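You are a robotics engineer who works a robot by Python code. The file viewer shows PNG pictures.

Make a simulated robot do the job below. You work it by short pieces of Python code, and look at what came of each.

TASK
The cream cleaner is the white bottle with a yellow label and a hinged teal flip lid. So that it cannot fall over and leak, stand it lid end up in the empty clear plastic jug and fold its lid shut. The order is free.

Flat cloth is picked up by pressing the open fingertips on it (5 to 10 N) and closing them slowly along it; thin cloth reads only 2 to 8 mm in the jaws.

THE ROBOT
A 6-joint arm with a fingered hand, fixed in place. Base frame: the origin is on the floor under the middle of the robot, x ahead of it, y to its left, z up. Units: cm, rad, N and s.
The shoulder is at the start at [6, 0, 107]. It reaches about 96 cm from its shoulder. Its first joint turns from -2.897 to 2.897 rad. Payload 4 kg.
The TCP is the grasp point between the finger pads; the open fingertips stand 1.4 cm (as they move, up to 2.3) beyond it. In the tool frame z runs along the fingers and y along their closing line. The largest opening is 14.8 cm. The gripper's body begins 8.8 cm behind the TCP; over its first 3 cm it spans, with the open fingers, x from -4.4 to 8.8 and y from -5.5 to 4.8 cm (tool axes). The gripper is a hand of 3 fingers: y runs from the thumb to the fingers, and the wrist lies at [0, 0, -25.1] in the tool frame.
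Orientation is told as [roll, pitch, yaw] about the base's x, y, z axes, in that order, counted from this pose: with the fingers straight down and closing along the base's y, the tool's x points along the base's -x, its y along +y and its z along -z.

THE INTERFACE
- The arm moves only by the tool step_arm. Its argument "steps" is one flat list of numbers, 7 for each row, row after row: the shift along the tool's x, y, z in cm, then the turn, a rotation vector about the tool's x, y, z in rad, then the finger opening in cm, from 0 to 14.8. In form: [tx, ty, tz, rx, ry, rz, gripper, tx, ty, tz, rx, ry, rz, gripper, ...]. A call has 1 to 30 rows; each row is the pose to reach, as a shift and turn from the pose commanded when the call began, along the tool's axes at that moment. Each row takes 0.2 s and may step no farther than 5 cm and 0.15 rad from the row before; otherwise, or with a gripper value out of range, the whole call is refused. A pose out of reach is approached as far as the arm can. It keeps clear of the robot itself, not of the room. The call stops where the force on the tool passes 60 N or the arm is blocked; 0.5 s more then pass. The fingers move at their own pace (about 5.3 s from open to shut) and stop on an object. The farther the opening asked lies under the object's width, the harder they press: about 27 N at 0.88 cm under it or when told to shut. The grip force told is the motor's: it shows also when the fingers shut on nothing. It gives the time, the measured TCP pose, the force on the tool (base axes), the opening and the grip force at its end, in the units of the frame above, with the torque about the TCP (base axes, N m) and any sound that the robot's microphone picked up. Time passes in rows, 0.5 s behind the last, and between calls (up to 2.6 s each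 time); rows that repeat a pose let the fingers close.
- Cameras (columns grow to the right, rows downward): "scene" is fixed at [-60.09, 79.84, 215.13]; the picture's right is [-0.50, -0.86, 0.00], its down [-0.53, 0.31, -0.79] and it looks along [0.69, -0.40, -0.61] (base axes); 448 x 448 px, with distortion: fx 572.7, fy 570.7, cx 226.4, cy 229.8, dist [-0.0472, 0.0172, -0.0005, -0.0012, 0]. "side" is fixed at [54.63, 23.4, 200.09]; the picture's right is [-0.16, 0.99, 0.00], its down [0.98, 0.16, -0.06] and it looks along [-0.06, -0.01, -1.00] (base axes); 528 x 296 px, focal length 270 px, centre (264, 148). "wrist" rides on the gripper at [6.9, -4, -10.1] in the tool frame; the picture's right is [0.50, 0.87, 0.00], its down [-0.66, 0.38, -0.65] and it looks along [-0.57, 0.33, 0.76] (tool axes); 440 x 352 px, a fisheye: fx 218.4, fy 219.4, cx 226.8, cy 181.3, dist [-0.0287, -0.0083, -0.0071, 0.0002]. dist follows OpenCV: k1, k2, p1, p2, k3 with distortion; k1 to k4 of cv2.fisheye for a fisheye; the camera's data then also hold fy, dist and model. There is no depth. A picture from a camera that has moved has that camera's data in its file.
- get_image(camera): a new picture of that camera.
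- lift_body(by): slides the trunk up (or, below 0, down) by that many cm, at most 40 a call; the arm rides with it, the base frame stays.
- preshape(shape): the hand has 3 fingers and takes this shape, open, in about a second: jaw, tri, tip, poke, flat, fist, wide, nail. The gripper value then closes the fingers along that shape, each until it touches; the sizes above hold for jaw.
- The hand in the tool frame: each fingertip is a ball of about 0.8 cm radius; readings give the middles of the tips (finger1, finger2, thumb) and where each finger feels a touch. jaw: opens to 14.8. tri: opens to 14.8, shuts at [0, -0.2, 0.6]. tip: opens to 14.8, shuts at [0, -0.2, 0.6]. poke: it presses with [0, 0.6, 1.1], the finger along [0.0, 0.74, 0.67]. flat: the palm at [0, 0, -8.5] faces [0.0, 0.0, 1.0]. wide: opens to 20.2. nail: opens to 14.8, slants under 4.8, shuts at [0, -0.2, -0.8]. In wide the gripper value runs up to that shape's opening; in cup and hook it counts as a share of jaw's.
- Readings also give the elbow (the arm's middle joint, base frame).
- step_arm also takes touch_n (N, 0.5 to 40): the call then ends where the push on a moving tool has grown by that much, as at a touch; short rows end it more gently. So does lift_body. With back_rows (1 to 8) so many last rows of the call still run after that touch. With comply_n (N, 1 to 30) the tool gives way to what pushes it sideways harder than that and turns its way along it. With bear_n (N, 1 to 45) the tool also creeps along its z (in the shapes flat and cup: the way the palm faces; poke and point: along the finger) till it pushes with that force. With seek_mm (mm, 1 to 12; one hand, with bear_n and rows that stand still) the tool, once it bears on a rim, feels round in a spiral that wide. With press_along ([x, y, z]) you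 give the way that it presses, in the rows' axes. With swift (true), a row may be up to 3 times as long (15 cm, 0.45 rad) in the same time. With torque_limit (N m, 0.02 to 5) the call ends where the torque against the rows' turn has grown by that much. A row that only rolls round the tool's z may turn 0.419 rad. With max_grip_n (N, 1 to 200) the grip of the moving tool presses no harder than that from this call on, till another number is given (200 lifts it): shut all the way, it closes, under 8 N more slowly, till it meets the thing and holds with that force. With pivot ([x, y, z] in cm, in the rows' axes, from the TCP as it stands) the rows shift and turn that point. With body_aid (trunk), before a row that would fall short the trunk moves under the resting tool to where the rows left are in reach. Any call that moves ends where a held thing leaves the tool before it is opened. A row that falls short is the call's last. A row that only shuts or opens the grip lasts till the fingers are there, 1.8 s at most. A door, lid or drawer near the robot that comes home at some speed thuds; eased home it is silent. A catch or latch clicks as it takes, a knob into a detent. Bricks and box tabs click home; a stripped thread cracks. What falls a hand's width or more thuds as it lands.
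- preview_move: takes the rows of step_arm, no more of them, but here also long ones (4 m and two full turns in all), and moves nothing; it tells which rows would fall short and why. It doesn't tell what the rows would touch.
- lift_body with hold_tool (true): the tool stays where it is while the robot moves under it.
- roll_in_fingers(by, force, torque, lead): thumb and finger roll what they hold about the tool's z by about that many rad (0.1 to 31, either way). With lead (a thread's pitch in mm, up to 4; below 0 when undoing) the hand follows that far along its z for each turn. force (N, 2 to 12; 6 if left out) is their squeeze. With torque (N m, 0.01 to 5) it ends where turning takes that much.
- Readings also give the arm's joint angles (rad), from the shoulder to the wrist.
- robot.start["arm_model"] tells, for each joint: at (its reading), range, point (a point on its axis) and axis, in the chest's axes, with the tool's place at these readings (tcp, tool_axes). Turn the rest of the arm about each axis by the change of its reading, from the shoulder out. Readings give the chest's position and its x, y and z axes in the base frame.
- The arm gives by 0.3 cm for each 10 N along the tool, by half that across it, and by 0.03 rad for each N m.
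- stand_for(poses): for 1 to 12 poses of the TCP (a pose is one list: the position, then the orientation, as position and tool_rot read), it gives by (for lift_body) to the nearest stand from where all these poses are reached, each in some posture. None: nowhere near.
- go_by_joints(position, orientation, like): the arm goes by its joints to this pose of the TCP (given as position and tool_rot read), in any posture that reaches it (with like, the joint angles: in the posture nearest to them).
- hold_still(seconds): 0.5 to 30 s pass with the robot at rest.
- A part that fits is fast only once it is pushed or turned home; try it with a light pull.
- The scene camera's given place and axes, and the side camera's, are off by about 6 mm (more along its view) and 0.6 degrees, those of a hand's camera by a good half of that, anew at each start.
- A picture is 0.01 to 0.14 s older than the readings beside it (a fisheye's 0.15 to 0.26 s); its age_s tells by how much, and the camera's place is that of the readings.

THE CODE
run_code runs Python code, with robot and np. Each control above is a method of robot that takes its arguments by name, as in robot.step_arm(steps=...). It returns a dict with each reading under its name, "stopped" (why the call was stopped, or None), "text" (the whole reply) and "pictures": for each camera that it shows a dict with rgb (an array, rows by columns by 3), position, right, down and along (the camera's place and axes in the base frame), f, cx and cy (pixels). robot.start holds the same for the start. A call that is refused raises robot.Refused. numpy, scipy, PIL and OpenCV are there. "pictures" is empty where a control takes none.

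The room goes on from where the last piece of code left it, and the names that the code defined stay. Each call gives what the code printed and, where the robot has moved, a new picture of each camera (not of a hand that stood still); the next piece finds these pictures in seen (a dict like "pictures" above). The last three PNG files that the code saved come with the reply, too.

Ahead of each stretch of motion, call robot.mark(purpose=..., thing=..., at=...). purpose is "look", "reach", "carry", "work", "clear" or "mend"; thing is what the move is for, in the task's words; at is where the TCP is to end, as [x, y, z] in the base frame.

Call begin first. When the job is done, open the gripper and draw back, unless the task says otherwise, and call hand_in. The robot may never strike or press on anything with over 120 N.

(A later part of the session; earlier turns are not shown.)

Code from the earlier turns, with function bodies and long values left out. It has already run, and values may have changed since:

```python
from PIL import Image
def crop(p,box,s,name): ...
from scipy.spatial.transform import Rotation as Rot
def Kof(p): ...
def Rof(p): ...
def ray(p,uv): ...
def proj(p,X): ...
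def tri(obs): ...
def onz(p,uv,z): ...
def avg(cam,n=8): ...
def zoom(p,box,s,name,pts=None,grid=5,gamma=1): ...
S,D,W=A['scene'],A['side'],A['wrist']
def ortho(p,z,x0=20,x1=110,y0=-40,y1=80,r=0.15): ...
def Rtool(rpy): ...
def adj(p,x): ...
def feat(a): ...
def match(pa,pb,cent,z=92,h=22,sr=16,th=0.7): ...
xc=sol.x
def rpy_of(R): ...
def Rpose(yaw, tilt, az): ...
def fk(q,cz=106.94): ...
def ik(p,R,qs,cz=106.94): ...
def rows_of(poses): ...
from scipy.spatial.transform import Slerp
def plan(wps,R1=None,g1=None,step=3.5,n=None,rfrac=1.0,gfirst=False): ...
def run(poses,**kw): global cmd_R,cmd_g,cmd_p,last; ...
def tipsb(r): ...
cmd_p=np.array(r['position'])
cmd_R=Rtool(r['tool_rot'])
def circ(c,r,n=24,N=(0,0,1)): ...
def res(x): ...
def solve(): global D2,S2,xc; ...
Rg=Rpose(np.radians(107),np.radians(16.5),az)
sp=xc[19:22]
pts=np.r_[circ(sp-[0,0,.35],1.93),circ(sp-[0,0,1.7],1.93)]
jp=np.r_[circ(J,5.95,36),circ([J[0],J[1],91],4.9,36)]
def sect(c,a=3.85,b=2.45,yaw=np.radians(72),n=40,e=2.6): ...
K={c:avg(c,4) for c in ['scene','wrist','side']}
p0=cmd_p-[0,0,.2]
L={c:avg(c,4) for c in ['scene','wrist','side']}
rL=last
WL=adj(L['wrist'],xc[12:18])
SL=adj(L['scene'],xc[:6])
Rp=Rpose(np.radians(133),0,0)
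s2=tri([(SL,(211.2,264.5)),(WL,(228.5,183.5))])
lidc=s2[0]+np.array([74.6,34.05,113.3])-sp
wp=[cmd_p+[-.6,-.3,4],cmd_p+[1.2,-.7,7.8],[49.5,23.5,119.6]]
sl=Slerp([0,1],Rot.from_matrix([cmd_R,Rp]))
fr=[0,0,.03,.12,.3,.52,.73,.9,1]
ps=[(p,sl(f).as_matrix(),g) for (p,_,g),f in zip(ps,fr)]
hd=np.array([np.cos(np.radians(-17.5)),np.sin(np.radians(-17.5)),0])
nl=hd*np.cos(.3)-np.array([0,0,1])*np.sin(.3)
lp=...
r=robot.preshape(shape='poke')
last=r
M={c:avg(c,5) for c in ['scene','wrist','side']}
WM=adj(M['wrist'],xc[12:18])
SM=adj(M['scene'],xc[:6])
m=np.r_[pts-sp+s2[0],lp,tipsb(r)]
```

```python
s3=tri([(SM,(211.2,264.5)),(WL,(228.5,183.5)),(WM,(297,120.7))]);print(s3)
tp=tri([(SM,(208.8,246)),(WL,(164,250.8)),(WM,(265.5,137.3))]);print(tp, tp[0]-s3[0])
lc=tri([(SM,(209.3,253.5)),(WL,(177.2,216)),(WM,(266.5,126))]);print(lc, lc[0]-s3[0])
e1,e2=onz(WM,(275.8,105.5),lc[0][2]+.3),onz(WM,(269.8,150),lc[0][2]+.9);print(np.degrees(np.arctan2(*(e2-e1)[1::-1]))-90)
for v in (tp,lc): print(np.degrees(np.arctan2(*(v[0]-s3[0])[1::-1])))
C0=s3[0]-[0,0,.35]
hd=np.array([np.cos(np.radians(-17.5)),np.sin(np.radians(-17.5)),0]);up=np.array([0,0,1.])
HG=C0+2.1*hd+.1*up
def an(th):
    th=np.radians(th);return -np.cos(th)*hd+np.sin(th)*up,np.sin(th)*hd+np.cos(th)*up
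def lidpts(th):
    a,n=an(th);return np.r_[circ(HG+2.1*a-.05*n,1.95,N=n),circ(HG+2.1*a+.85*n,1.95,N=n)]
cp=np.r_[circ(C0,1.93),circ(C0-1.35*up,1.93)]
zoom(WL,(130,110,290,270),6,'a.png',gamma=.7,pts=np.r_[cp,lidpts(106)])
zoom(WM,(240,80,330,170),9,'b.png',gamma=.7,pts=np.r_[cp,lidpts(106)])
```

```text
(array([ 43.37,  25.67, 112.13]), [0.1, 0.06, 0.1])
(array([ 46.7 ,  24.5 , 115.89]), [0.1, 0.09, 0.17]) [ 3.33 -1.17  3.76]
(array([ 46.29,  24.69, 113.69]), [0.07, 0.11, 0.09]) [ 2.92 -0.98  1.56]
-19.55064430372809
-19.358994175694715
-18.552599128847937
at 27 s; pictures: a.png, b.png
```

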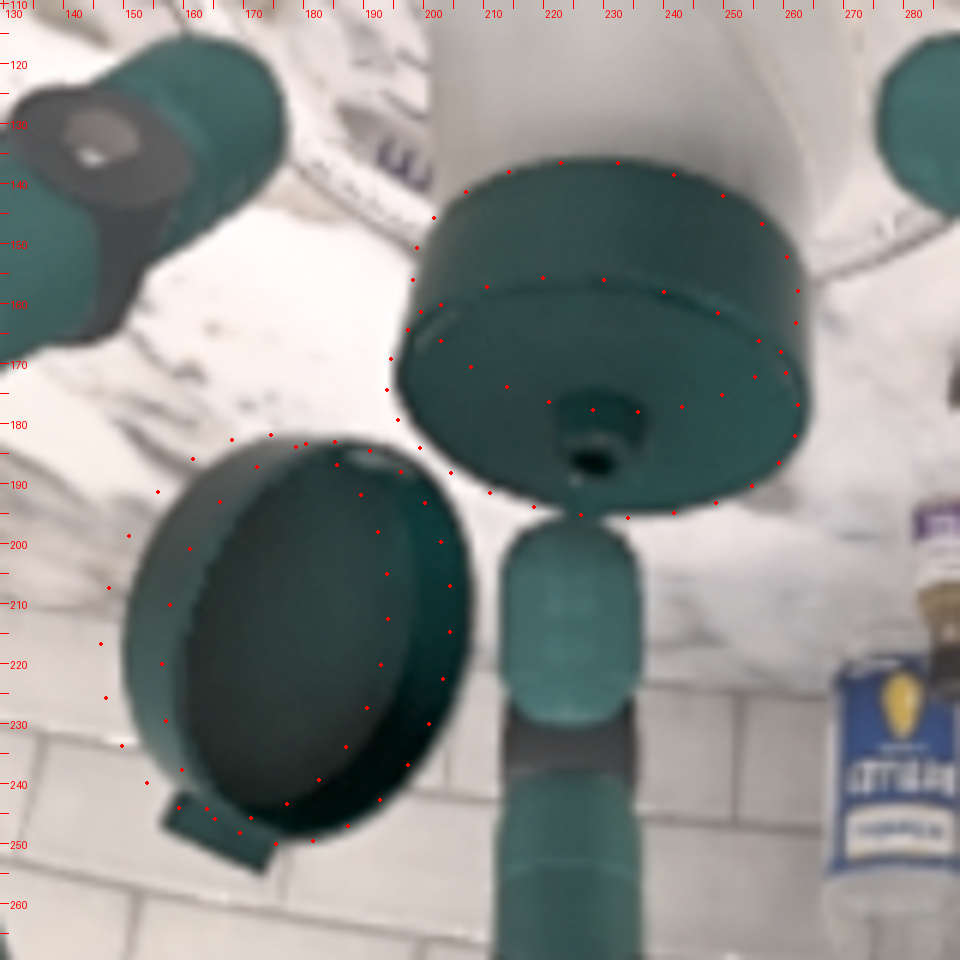

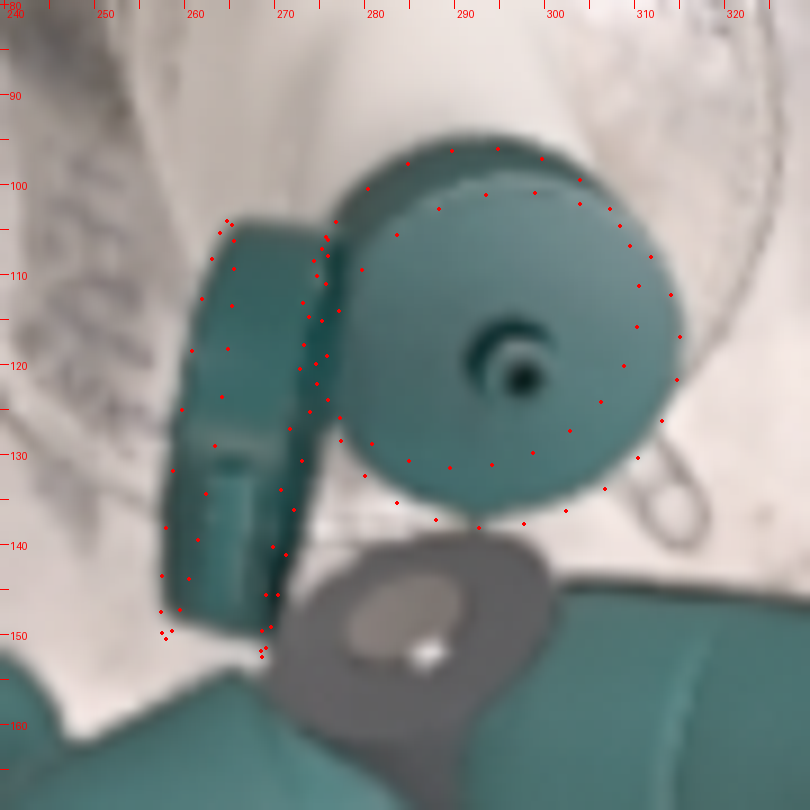

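```python
hd=np.array([np.cos(np.radians(-19)),np.sin(np.radians(-19)),0]);C0=np.array([43.3,25.63,111.75]);HG=C0+2.1*hd+.05*up
off=Rp@np.array([0.01,0.22,0.47])+np.array([.1,-.1,0])
def ball(th):
    a,n=an(th);s=np.interp(th,[0,30,106],[3.05,3.35,3.6]);return HG+s*a+1.7*n
ps=plan([C0+5.9*hd+4.6*up-off,C0+5.3*hd+3.15*up-off],Rp,14.8,n=5,gfirst=True)
ps+=[(ball(th)-off,Rp,14.8) for th in np.arange(106,41,-8)]
for p,_,_ in ps: print((p+off-C0).round(2))
robot.mark(purpose='work',thing='flip lid',at=[float(v) for v in ball(0)-off])
r=run(ps)
N={c:avg(c,4) for c in ['scene','wrist']};rN=r
WN=adj(N['wrist'],xc[12:18]);SN=adj(N['scene'],xc[:6])
zoom(WN,(170,40,330,200),6,'a.png',gamma=.7,pts=np.r_[cp,lidpts(42),tipsb(r)])
zoom(SN,(175,220,250,335),8,'b.png',pts=np.r_[cp,tipsb(r)])
```

```text
[ 6.05 -2.06  6.75]
[ 5.87 -2.01  5.76]
[ 5.6  -1.93  4.66]
[ 5.25 -1.81  3.73]
[ 5.01 -1.73  3.15]
[ 4.47 -1.54  3.04]
[ 4.05 -1.39  3.35]
[ 3.59 -1.24  3.6 ]
[ 3.11 -1.07  3.77]
[ 2.62 -0.9   3.88]
[ 2.12 -0.73  3.91]
[ 1.62 -0.56  3.87]
[ 1.14 -0.39  3.76]
[ 0.68 -0.23  3.58]
time_s: 30.4
position: [44.02, 25.13, 115.84]
tool_rot: [-0.001, 0.001, 0.75]
force: [0.2, 0.7, -0.9]
torque: [0.02, -0.04, -0.02]
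gripper_width: 0.0
finger_force: 0.0
shape: poke
fingertips: [[1.6, 1.05, -3.17], [-1.64, 0.88, -3.25], [-0.09, -0.01, 0.6]]
joint angles: [-0.583, 0.319, 0.0, 1.712, -0.365, 1.307, -2.105]
elbow: [19.39, 8.82, 151.44]
joints allow a turn about the tool's z of: [5.061, -0.873]
trunk travel left (down, up): [-58.5, 0.5]
chest position: [-0.03, -0.03, 115.42]
chest axes: [[1.0, 0.0, -0.0002], [0.0, 1.0, -0.0009], [0.0002, 0.0009, 1.0]]
cmd [ 44.04  25.34 115.8 ] [0.   0.   0.75]
at 30 s; pictures: scene, wrist, side, a.png, b.png
```

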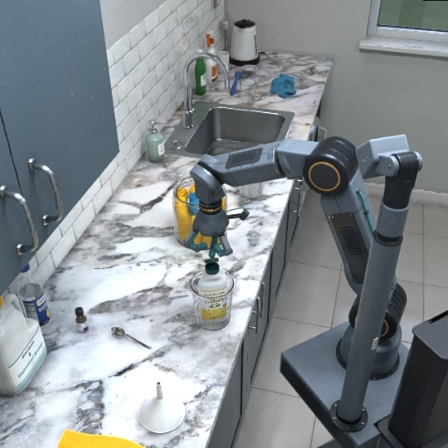

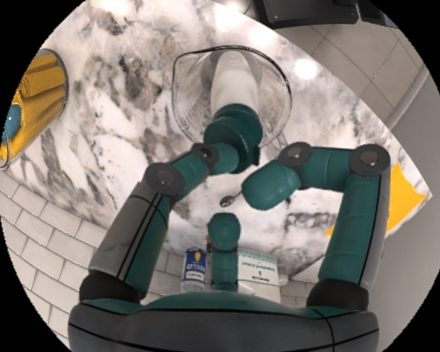

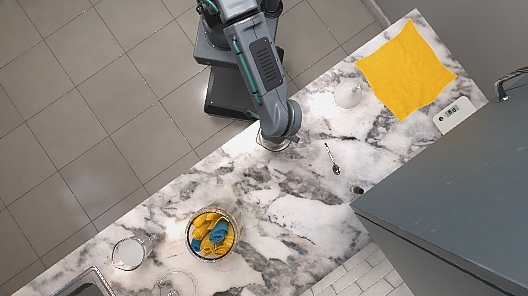

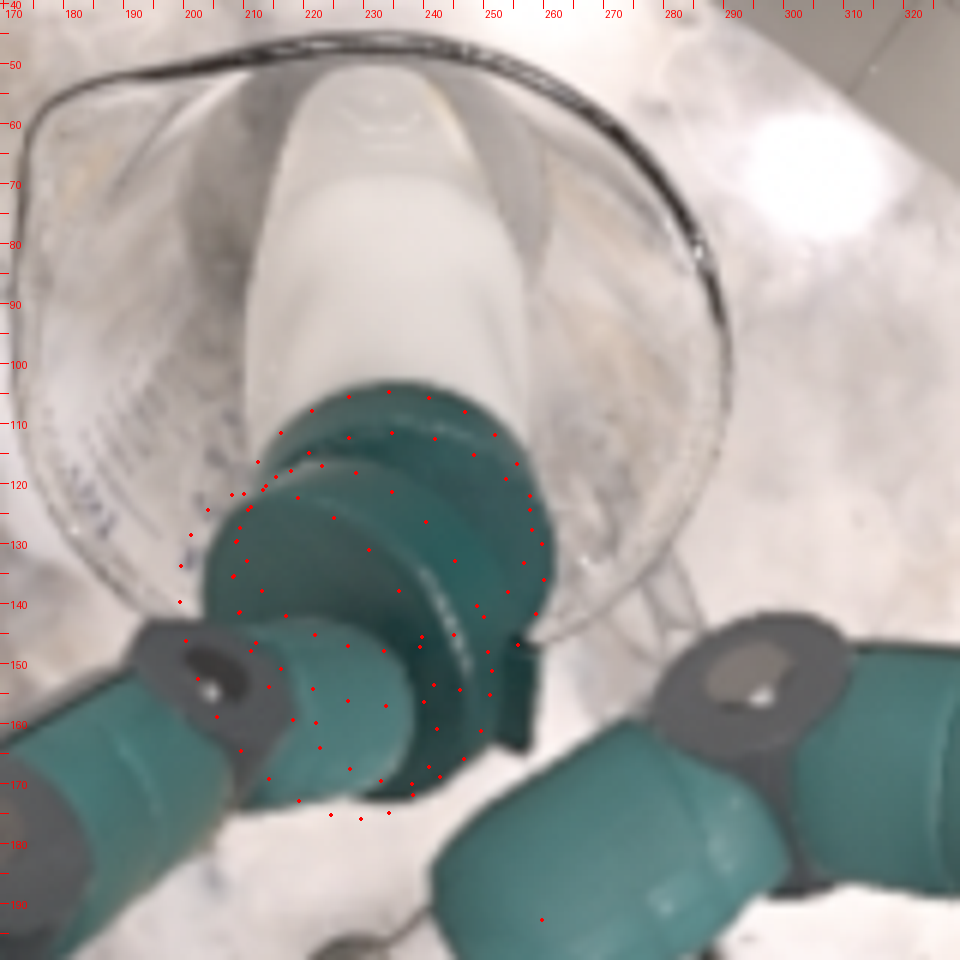

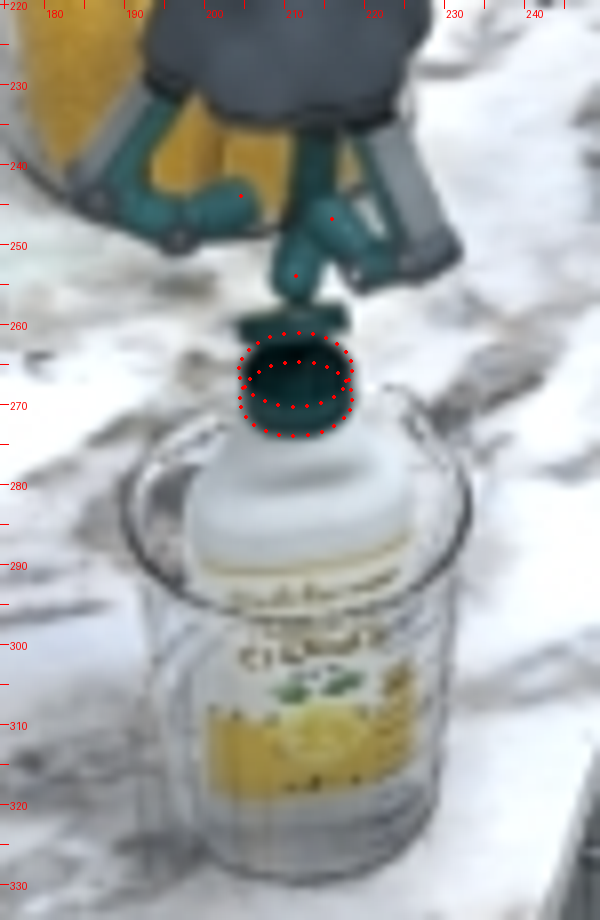

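```python
off=tipsb(rN)[2]-cmd_p;print(off)
ps=[(ball(th)-off,Rp,14.8) for th in [34,26,19,13,8,4,0]]
ps+=[(ball(0)-off-up*d,Rp,14.8) for d in [.2,.4,.6,.8,1.0]]
robot.mark(purpose='work',thing='flip lid',at=[float(v) for v in ball(0)-off])
r=run(ps,touch_n=15);print(tipsb(r)-C0)
O={c:avg(c,4) for c in ['scene','wrist']};rO=r
WO=adj(O['wrist'],xc[12:18]);SO=adj(O['scene'],xc[:6])
zoom(WO,(150,50,310,210),6,'a.png',gamma=.7)
zoom(SO,(175,220,250,335),8,'b.png',pts=np.r_[cp,tipsb(r)])
```

```text
[ 0.05314782 -0.1619519  -0.56134678]
!! resync
time_s: 33.6
position: [42.36, 25.96, 114.36]
tool_rot: [0.003, -0.008, 0.751]
force: [-0.5, 0.1, 12.9]
torque: [0.0, 0.0, -0.01]
gripper_width: 0.0
finger_force: 0.0
shape: poke
fingertips: [[1.6, 1.05, -3.17], [-1.64, 0.88, -3.25], [-0.09, -0.01, 0.6]]
touch: [-, -, [0.09, 0.19, 1.41]]
joint angles: [-0.616, 0.307, 0.0, 1.778, -0.333, 1.232, -2.049]
elbow: [18.57, 8.79, 151.64]
joints allow a turn about the tool's z of: [5.061, -0.873]
trunk travel left (down, up): [-58.5, 0.5]
chest position: [-0.08, 0.16, 115.37]
chest axes: [[1.0, 0.0, 0.0004], [0.0, 1.0, -0.0005], [-0.0004, 0.0005, 1.0]]
heard: click
stopped in row 12: the force on the tool changed by as much as was asked; the commanded pose now lies on the row's line, as far along as the tool got
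cmd [ 42.36  25.96 114.36] [ 0.003 -0.008  0.751]
[[-2.84 -0.02  5.77]
 [-0.35  2.07  5.88]
 [-0.87  0.39  2.01]]
at 34 s; pictures: scene, wrist, side, a.png, b.png
```

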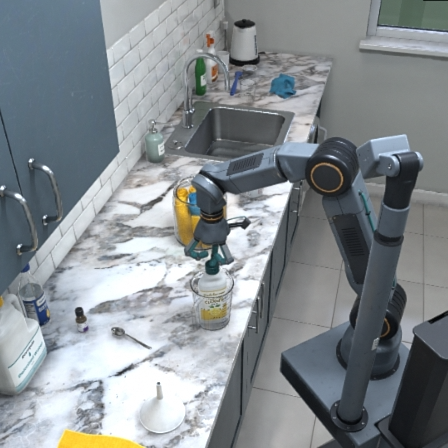

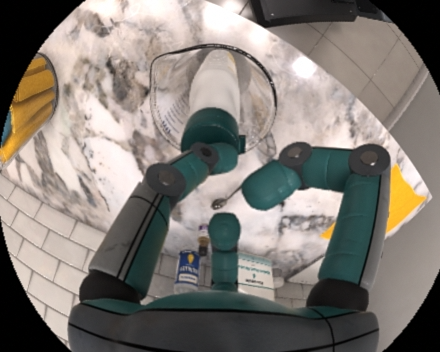

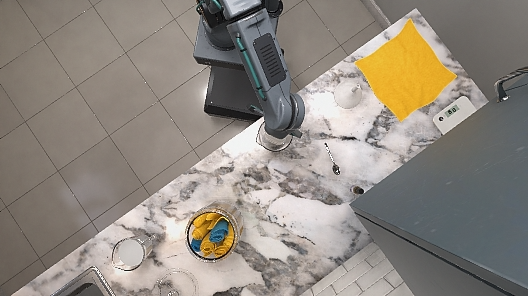

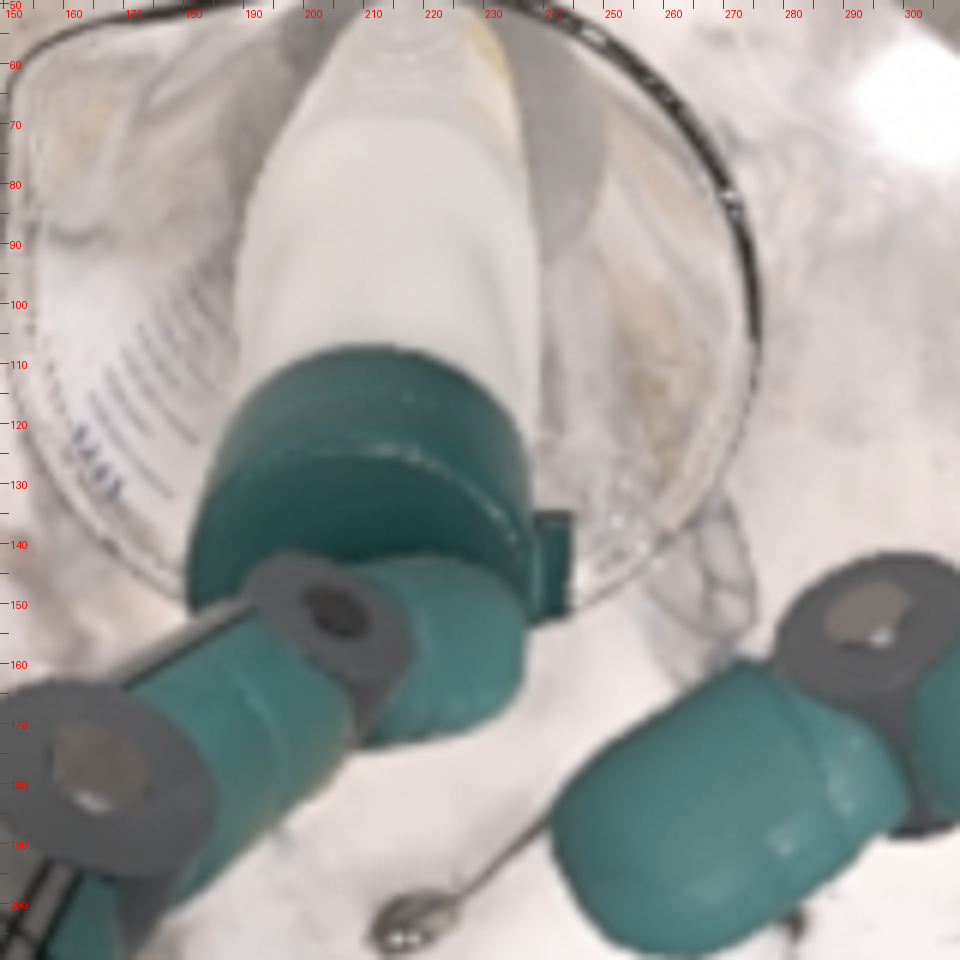

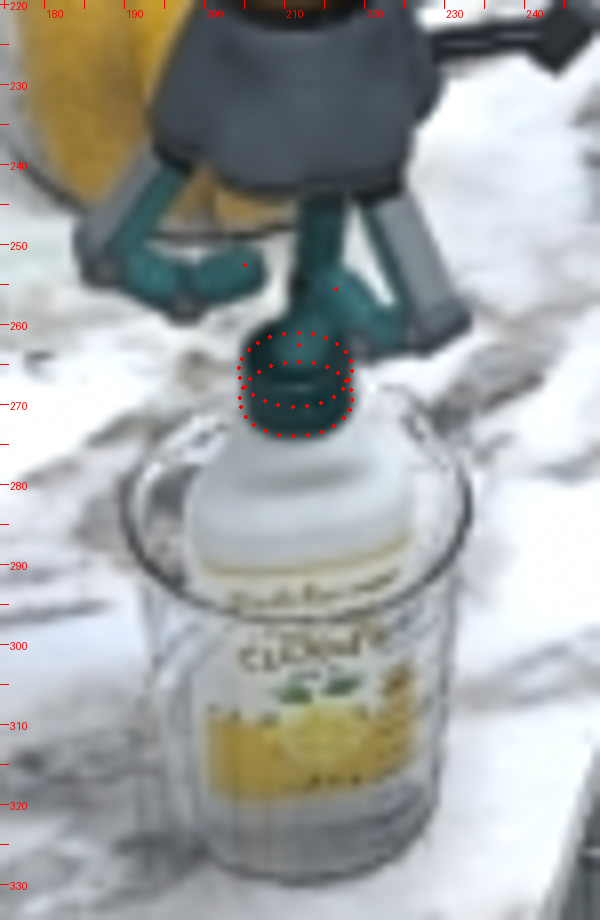

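```python
end=[40,15,126]
robot.mark(purpose='clear',thing='cream cleaner',at=end)
r=run(plan([cmd_p+[0,-.1,2.5],cmd_p+[-.6,-3,8],end],Rp,14.8,step=3))
r=robot.preshape(shape='jaw');print(r['text'])
Z={c:avg(c,5) for c in ['scene','wrist','side']}
WZ=adj(Z['wrist'],xc[12:18]);SZ=adj(Z['scene'],xc[:6]);DZ=adj(Z['side'],xc[6:12])
u,v=proj(WZ,C0)[0].astype(int)
zoom(WZ,(u-55,v-85,u+55,v+35),8,'a.png',gamma=.75)
zoom(SZ,(175,240,250,335),9,'b.png',pts=jp)
Image.fromarray(np.hstack([S['rgb'],Z['scene']['rgb']])).resize((1344,672),Image.LANCZOS).save('c.png')
```

```text
time_s: 35.9
position: [40.01, 15.09, 125.59]
tool_rot: [0.001, 0.0, 0.752]
force: [0.6, 0.8, 0.2]
torque: [-0.01, -0.01, -0.01]
gripper_width: 0.0
finger_force: 0.1
shape: poke
fingertips: [[1.6, 1.05, -3.17], [-1.64, 0.88, -3.25], [-0.09, -0.01, 0.6]]
joint angles: [-0.414, 0.056, 0.0, 1.751, -0.473, 1.595, -2.382]
elbow: [11.33, 2.48, 154.35]
joints allow a turn about the tool's z of: [5.236, -0.524]
trunk travel left (down, up): [-58.5, 0.5]
chest position: [-0.04, 0.18, 115.37]
chest axes: [[1.0, 0.0, 0.0], [0.0, 1.0, -0.0007], [0.0, 0.0007, 1.0]]
cmd [ 40.  15. 126.] [0.   0.   0.75]
time_s: 36.8
position: [40.01, 15.11, 125.57]
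tool_rot: [0.001, 0.002, 0.752]
force: [-1.2, 0.5, 1.3]
torque: [0.02, 0.0, -0.03]
gripper_width: 14.61
finger_force: 0.0
shape: jaw
fingertips: [[6.92, 4.0, 0.63], [-7.05, 4.06, 0.61], [-0.03, -8.08, 0.72]]
joint angles: [-0.415, 0.056, 0.0, 1.751, -0.475, 1.595, -2.381]
elbow: [11.33, 2.48, 154.35]
trunk travel left (down, up): [-58.5, 0.5]
chest position: [-0.04, 0.17, 115.37]
chest axes: [[1.0, 0.0, 0.0], [0.0, 1.0, -0.0006], [0.0, 0.0006, 1.0]]
at 37 s; pictures: scene, wrist, side, a.png, b.png, c.png
```

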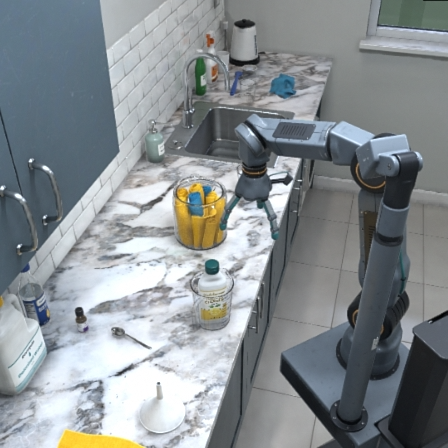

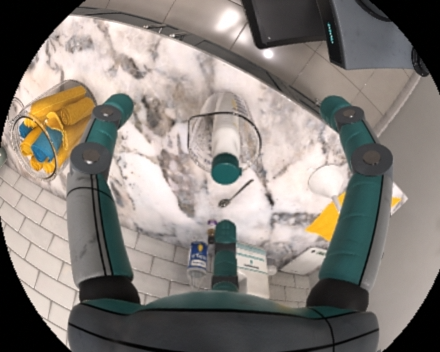

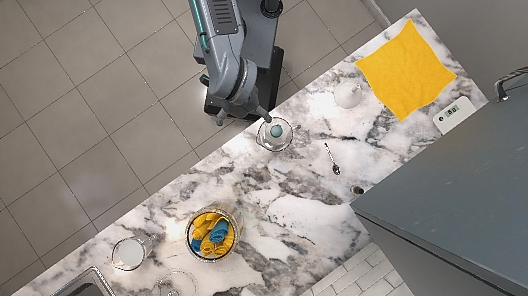

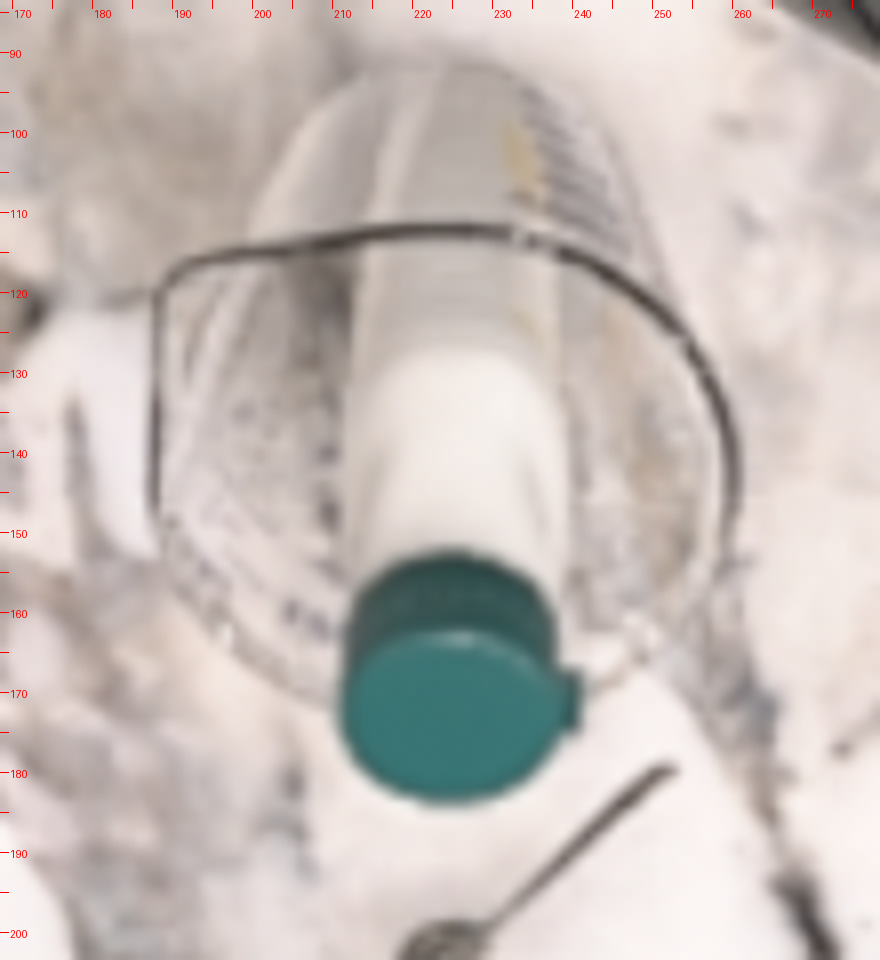

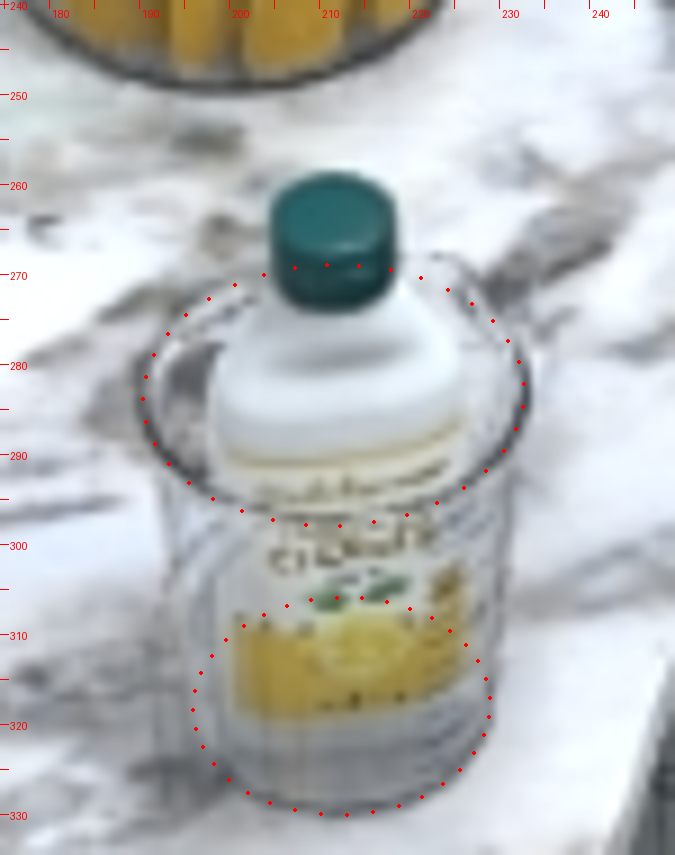

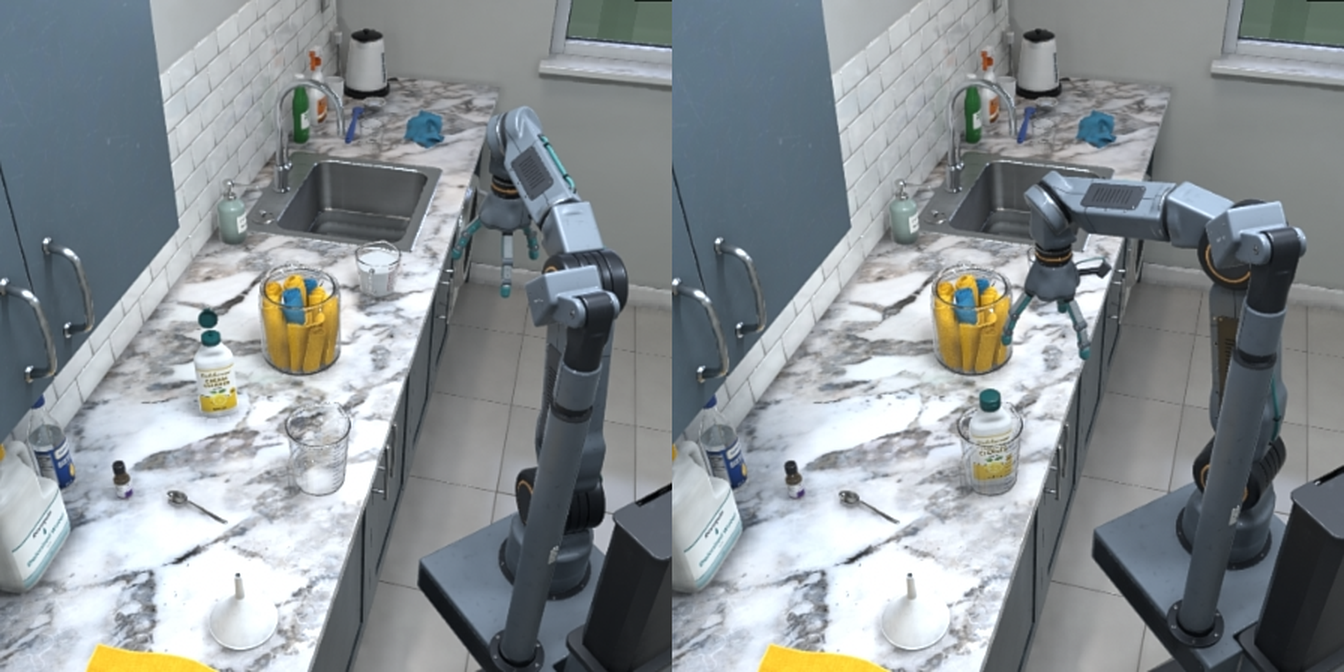

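Request:
hand_in()

```text
Handed in.
```

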